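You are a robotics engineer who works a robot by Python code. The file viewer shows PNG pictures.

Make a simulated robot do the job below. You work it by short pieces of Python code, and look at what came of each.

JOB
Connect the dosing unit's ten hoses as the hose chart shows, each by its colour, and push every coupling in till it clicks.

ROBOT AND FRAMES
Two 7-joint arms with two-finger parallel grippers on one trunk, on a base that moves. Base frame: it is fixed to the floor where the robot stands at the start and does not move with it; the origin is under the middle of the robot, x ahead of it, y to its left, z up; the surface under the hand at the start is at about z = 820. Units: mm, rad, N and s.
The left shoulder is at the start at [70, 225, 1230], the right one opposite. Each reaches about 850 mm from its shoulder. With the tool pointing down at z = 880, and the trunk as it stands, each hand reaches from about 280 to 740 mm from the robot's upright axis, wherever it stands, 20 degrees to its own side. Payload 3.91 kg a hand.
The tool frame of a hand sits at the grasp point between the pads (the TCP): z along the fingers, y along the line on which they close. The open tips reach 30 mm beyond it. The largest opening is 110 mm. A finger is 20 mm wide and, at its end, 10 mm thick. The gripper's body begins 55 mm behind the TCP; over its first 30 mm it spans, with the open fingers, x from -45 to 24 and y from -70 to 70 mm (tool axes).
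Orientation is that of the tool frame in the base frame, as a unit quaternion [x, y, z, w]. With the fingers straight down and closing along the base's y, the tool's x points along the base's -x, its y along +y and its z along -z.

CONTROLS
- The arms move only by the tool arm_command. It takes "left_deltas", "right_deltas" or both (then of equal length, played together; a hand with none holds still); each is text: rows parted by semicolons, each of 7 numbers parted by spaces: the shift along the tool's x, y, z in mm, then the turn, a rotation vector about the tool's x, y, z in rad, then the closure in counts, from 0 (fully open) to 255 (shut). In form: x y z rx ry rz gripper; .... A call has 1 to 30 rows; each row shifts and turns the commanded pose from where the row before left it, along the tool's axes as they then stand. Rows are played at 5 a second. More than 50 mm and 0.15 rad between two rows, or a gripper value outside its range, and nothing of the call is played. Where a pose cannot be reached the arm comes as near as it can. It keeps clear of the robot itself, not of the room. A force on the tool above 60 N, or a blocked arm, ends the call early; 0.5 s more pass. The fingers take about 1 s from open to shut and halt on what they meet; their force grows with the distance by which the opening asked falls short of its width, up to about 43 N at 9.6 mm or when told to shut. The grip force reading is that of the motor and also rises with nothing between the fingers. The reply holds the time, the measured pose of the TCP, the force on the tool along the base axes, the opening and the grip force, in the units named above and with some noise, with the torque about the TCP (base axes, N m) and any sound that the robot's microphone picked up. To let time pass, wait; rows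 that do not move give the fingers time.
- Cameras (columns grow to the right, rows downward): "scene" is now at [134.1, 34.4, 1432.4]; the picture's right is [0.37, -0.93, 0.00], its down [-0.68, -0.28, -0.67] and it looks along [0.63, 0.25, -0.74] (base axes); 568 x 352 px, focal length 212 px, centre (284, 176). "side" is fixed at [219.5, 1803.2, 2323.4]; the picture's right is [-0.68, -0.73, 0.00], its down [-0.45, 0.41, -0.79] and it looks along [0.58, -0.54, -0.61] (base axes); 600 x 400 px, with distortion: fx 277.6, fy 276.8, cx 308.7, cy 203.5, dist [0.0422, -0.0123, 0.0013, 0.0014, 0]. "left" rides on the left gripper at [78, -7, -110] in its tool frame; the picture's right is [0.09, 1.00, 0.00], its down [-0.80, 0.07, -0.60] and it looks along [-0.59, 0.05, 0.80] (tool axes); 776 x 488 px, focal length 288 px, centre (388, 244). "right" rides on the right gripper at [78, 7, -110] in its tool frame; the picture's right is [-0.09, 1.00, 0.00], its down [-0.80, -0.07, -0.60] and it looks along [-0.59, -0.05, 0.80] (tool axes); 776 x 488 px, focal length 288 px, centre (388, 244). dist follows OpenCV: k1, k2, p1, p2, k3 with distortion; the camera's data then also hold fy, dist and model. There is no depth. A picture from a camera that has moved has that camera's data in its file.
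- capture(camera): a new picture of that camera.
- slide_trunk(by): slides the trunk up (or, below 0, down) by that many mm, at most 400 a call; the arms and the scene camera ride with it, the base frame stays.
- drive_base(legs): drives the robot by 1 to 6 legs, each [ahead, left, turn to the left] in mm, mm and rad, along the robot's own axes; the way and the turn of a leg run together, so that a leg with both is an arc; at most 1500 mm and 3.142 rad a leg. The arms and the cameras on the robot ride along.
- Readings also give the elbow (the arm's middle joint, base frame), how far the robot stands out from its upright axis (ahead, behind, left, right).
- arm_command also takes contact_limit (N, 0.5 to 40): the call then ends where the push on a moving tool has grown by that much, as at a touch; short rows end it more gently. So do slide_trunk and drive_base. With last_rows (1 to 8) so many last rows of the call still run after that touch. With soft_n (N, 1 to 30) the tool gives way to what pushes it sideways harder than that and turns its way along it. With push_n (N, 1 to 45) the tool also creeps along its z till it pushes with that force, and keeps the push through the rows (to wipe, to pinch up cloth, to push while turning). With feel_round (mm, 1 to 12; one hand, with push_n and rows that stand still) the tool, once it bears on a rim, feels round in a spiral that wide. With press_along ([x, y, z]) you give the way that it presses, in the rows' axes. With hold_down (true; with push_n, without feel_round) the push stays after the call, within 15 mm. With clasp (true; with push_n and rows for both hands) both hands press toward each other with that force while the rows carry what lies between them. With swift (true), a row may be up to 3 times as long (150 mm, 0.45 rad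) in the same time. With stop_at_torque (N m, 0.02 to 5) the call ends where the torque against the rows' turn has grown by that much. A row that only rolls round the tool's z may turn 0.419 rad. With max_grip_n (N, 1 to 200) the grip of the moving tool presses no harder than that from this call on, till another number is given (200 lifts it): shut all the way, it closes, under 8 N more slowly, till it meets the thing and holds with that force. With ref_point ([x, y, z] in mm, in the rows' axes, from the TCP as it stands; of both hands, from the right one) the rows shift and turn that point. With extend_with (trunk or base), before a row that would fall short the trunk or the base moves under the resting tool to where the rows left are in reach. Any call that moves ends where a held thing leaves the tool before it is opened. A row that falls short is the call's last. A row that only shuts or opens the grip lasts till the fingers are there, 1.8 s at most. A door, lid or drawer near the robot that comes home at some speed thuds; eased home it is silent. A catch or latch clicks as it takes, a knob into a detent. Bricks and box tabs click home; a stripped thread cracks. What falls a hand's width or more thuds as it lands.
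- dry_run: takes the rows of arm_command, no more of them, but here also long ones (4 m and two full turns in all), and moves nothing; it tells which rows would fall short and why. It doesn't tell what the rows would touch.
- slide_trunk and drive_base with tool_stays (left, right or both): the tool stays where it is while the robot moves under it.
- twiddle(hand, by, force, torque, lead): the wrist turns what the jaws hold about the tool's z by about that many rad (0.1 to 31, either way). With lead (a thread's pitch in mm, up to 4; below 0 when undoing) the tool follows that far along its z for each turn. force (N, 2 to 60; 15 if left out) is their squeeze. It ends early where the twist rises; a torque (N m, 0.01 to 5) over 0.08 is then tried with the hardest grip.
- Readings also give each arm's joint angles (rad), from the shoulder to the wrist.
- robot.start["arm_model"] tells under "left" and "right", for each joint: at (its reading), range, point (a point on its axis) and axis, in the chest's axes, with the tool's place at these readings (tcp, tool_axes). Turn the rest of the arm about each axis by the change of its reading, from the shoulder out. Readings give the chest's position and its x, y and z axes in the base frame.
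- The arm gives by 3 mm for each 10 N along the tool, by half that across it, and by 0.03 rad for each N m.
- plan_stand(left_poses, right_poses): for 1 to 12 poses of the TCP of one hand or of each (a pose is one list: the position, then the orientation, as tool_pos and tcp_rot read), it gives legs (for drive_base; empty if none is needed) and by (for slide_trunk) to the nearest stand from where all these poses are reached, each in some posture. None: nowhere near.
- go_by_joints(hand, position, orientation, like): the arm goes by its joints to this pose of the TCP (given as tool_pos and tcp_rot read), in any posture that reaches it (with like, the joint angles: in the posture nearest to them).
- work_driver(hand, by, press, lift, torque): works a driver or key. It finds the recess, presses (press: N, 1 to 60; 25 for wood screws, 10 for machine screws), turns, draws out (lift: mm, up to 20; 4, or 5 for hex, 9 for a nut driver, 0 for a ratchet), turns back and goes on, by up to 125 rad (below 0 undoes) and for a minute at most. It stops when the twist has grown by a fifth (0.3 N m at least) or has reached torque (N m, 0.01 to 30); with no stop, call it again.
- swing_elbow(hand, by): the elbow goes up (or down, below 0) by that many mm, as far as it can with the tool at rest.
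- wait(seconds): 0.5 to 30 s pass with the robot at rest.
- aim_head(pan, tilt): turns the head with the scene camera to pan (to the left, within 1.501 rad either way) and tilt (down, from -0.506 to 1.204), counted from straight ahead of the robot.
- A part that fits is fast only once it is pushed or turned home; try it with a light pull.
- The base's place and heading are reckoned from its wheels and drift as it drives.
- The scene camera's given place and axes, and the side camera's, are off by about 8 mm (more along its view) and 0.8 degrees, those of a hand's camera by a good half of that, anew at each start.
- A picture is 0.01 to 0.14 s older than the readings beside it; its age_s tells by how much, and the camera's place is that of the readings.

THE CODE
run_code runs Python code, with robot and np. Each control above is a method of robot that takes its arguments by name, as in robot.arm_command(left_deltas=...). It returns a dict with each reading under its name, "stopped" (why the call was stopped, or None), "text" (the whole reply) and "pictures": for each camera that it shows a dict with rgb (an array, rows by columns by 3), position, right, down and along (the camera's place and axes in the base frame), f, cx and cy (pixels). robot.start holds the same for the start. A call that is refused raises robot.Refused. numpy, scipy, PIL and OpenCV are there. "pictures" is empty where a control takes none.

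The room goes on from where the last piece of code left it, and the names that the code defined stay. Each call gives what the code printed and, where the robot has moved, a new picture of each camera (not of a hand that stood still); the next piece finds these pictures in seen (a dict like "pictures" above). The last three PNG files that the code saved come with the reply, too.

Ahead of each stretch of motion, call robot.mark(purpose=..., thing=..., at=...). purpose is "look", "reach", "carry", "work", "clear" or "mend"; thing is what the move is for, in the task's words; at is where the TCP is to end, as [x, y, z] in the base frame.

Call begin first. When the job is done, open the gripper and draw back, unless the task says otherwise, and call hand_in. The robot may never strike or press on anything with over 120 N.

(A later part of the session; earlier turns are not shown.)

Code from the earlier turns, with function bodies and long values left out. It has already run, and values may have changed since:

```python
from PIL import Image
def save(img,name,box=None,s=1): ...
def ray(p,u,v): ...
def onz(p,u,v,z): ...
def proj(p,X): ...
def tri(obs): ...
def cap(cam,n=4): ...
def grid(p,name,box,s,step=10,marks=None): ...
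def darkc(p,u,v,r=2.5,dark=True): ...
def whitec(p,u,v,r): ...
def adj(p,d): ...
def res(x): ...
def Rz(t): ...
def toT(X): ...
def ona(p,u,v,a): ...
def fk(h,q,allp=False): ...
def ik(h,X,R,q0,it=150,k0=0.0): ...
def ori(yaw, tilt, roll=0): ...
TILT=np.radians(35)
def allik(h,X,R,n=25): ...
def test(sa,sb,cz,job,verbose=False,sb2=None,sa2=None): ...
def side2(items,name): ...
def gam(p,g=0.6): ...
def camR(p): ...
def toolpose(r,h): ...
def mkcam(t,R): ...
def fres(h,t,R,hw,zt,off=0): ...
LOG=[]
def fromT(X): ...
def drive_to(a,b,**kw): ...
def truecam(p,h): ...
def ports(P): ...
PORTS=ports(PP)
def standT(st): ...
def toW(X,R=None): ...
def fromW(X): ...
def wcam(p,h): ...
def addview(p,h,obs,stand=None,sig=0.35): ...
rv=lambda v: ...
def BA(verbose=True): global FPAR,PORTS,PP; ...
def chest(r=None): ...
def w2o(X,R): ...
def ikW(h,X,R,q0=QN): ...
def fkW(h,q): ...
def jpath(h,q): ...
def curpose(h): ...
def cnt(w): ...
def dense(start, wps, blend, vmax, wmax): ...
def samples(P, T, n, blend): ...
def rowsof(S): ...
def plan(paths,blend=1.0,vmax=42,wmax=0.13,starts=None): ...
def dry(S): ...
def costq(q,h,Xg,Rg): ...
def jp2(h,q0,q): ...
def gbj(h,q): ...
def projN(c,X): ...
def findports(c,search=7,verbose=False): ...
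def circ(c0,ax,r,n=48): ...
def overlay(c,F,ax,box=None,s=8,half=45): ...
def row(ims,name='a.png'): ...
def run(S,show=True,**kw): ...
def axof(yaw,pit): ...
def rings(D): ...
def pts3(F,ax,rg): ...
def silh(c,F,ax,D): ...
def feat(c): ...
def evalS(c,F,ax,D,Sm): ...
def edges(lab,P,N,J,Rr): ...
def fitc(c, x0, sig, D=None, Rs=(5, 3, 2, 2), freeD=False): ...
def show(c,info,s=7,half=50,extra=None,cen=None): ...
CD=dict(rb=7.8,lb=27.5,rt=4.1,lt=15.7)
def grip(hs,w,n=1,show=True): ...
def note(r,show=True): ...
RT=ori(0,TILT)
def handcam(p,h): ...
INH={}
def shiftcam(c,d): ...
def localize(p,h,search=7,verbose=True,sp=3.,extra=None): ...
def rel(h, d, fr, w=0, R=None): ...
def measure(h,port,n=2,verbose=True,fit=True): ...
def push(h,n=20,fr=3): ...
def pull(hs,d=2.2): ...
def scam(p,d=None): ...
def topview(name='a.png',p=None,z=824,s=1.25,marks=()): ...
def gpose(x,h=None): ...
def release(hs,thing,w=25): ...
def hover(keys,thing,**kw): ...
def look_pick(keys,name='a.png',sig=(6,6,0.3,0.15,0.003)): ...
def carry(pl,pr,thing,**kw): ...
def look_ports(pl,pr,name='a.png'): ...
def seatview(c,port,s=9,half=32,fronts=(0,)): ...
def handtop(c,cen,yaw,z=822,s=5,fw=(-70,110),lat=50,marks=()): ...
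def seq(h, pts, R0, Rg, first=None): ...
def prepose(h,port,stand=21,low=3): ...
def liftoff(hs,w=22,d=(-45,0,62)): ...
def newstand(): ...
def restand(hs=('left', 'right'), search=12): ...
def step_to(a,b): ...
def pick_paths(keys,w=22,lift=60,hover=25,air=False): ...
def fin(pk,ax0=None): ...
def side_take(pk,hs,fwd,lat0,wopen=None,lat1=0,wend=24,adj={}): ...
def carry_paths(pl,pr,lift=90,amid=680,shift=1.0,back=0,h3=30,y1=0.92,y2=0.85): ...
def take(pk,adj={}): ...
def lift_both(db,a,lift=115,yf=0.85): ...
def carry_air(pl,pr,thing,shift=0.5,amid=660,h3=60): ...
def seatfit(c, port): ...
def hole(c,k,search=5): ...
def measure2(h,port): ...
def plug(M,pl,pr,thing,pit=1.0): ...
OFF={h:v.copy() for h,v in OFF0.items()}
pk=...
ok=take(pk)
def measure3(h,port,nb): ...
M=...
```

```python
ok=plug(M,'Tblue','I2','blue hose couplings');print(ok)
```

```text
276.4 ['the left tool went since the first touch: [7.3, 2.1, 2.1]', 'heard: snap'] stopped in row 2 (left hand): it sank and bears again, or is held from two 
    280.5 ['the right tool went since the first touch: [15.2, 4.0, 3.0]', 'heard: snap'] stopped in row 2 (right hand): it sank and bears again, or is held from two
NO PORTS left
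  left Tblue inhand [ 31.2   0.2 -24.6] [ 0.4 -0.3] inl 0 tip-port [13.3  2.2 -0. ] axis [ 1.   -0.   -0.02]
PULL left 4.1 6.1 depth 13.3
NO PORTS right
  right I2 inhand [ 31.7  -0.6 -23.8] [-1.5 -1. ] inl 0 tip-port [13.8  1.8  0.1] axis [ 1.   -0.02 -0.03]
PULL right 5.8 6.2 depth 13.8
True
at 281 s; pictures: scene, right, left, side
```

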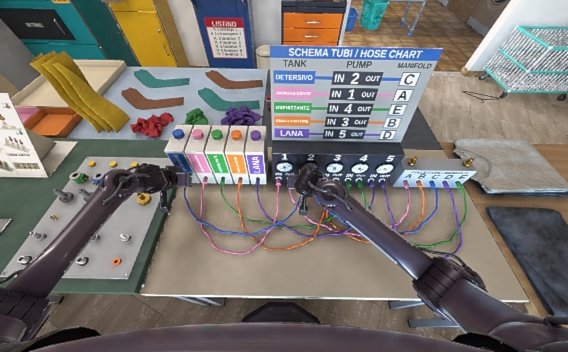

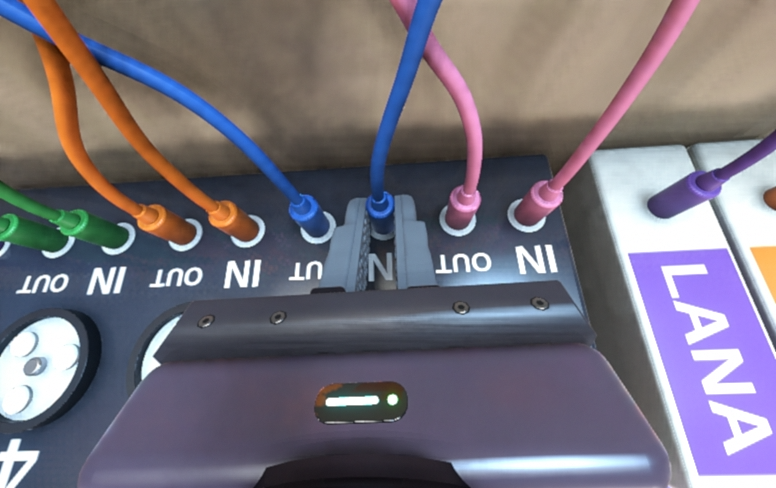

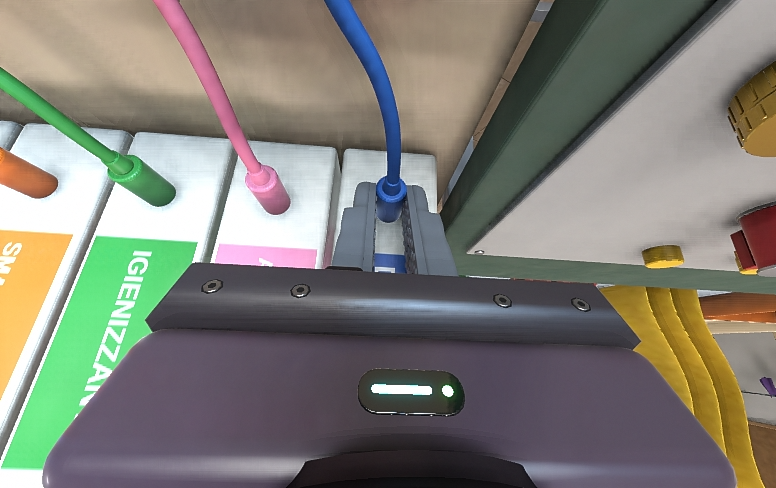

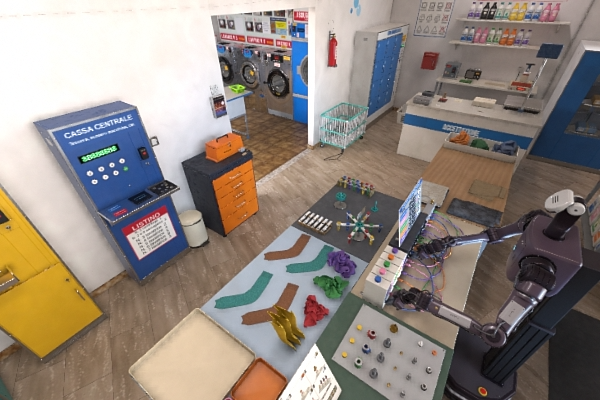

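```python
release(['left','right'],'blue hose')
paths={}
for h,b in [('left',570),('right',50)]:
    X,R=curpose(h);paths[h]=[(X+[-25,0,38],ori(0,TILT),25,0.7),(X+[-60,0.15*(b-X[1]),80],ori(0,TILT),25),(np.array([580,b,1000.]),ori(0,np.radians(28)),110)]
S=plan(paths);t=dry(S)['text'];print(t)
robot.mark(purpose='clear',thing='dosing unit',at=fromW(S['left'][-1][0]).tolist())
if 'every row is in reach' in t: r=run(S)
sc=cap('scene',4);save(sc['rgb'],'a.png',(150,35,490,280),4.3)
for h,n in [('left','b.png'),('right','c.png')]:
    p=cap(h,3);Image.fromarray(p['rgb'][:310]).rotate(180).resize((1552,620),Image.LANCZOS).save(n)
```

```text
every row is in reach
t 286.8 stopped: None
  left [ 574.3  569.7 1002. ] F [-0.2 -0.8  1.5] w 109.9 g 0.1
  right [ 578.8   48.  1001.5] F [-0.6 -0.9  0. ] w 110.1 g 0.0
at 287 s; pictures: scene, right, left, side, a.png, b.png, c.png
```

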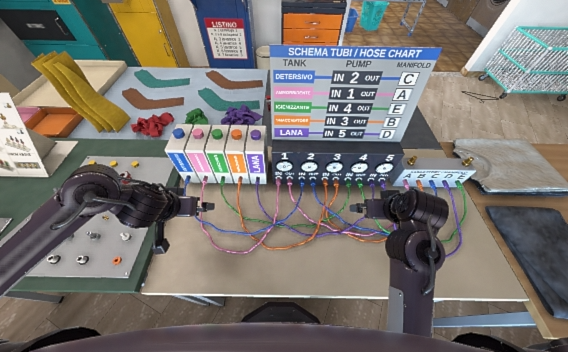

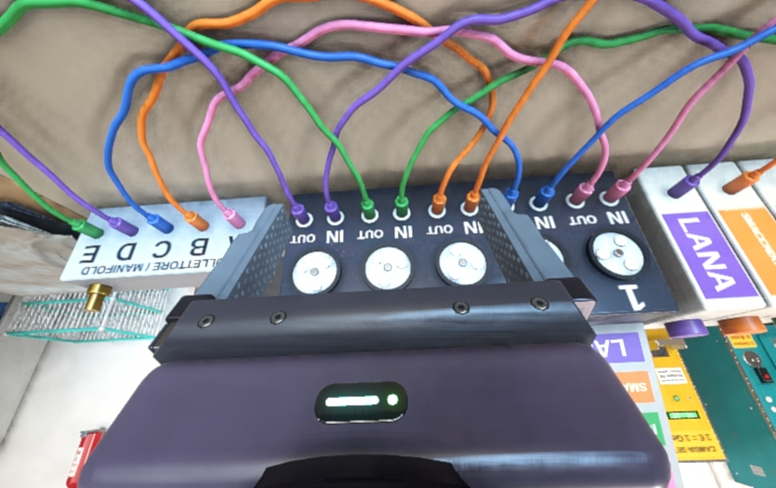

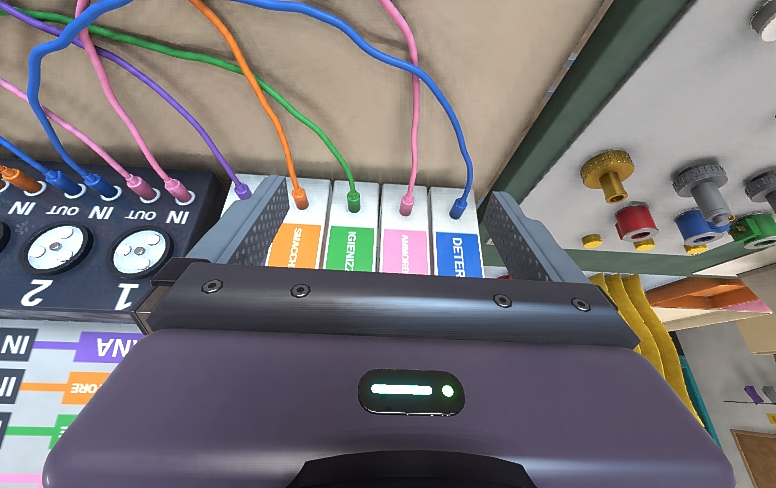

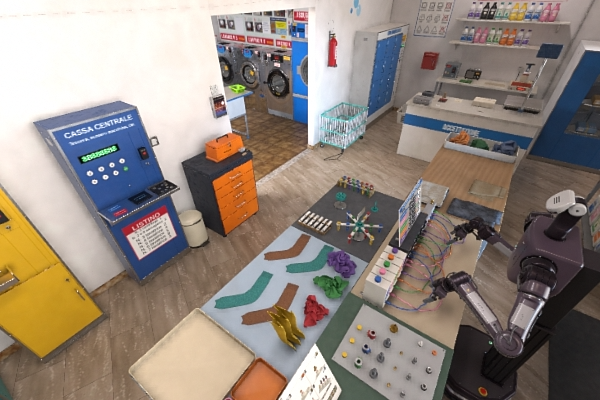

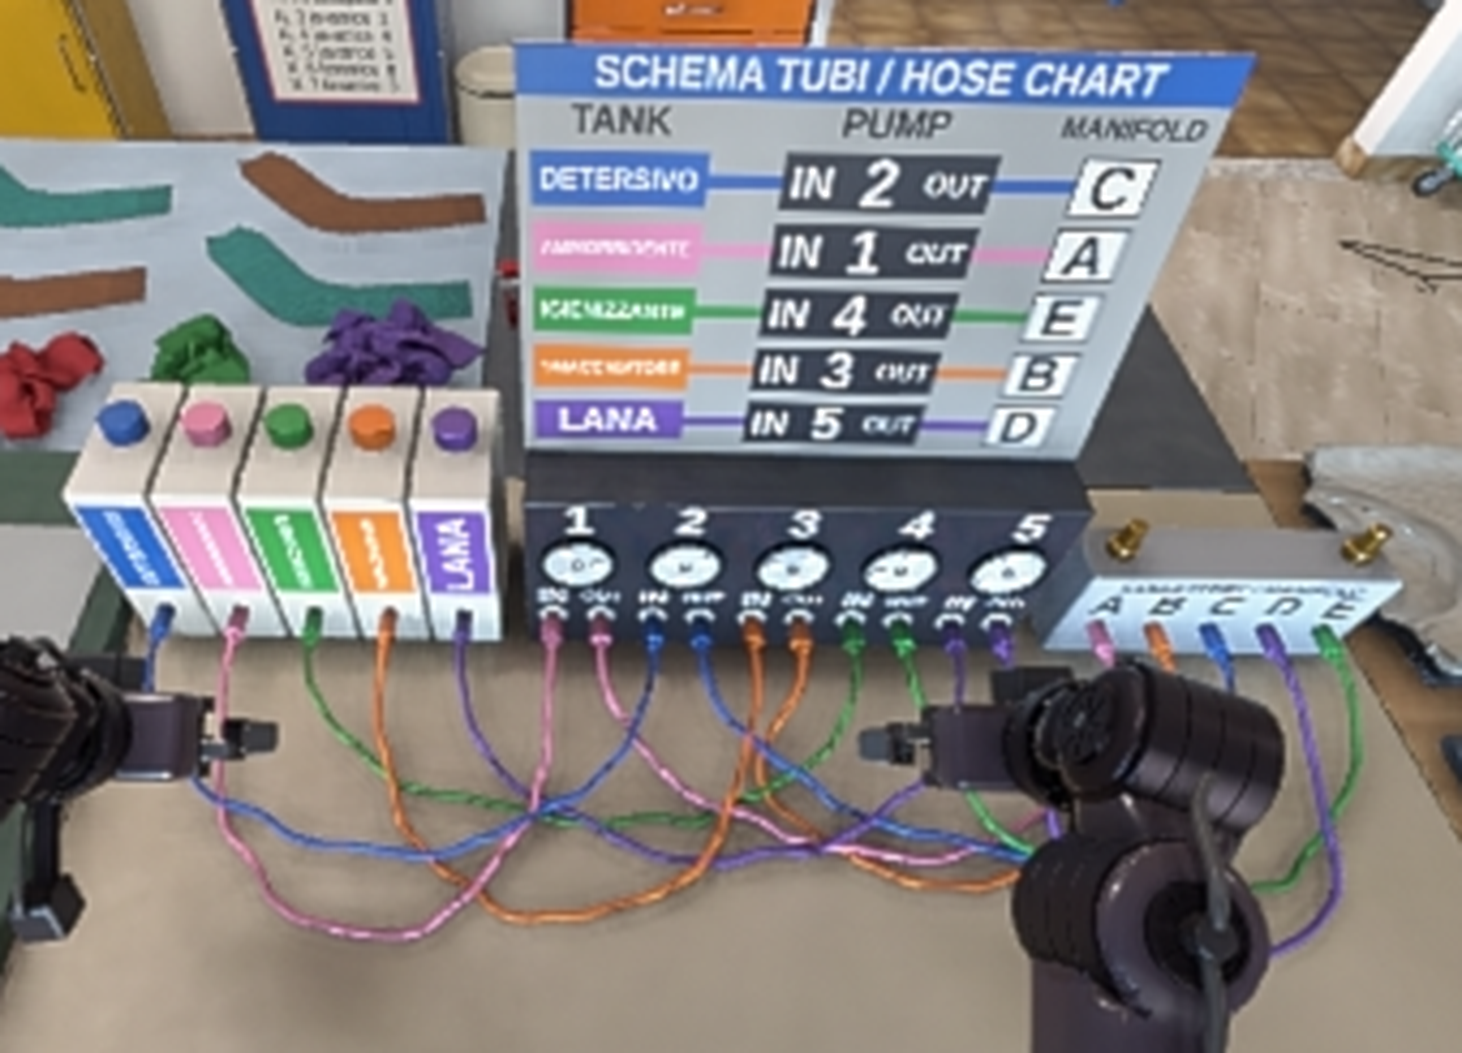

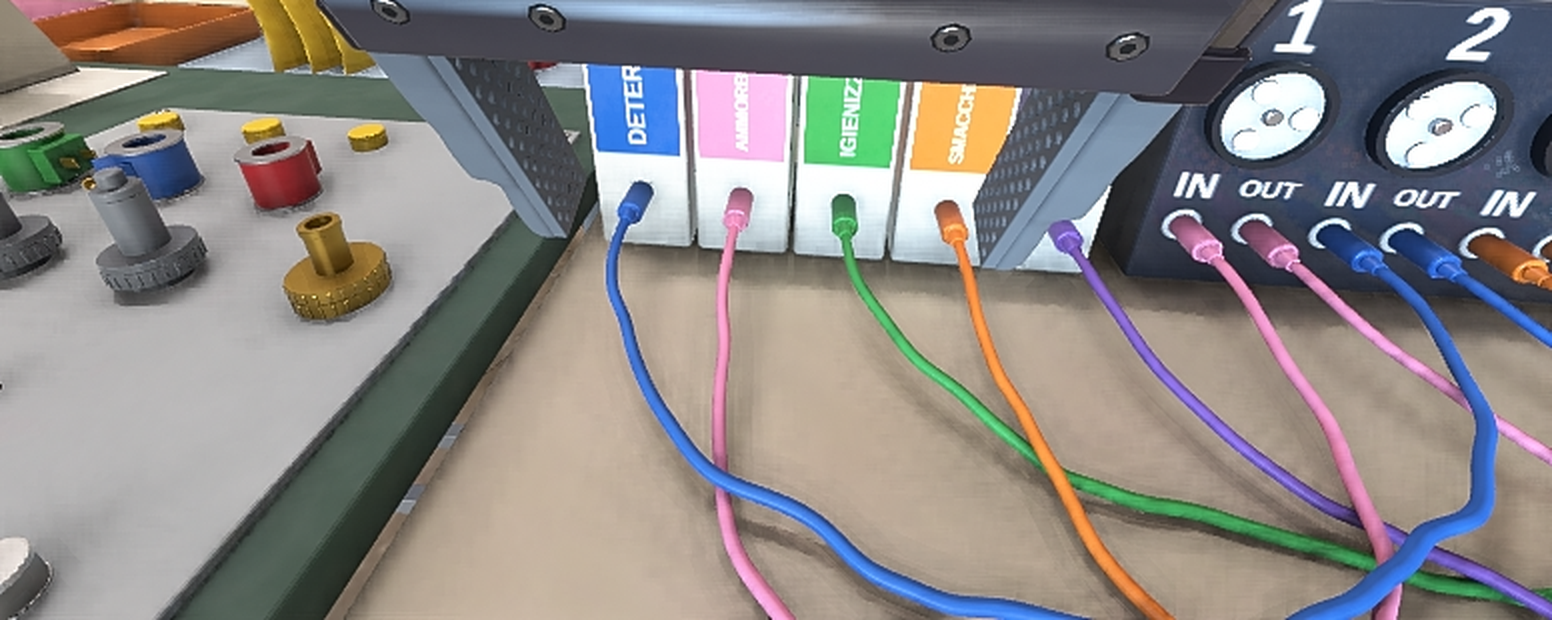

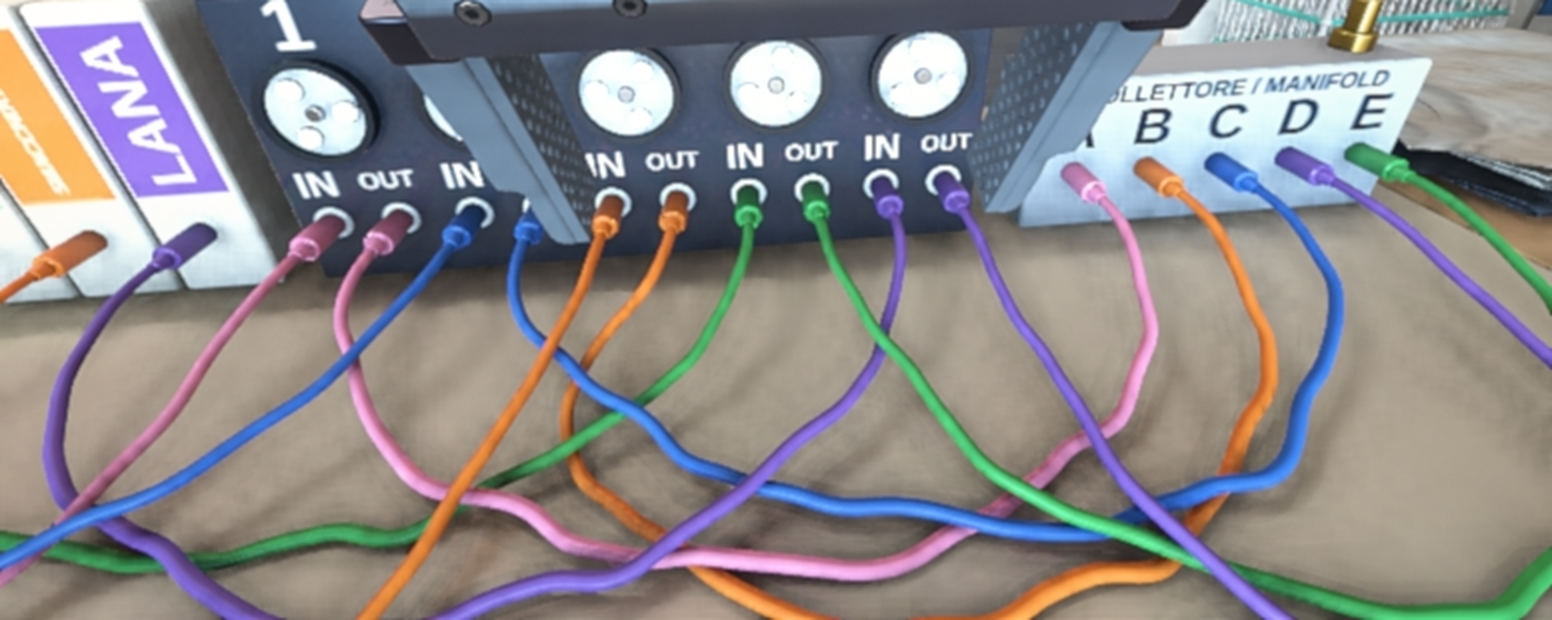

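```python
from collections import Counter
print(Counter(l for r in LOG for l in r['text'].split('\n') if 'heard' in l))
print(Counter((r['stopped'] or '').split('): ')[-1][:50] for r in LOG))
print(max(np.linalg.norm(r[h+'_contact_force']) for r in LOG for h in ('left','right') if h+'_contact_force' in r))
```

```text
Counter({'heard: snap': 20})
Counter({'': 93, 'it sank and bears again, or is held from two sides': 20, 'the force on the tool changed by as much as was as': 4})
9.834632682515398
at 287 s; pictures: none, as the robot has not moved
```

Request:
hand_in()

```text
Handed in.
```

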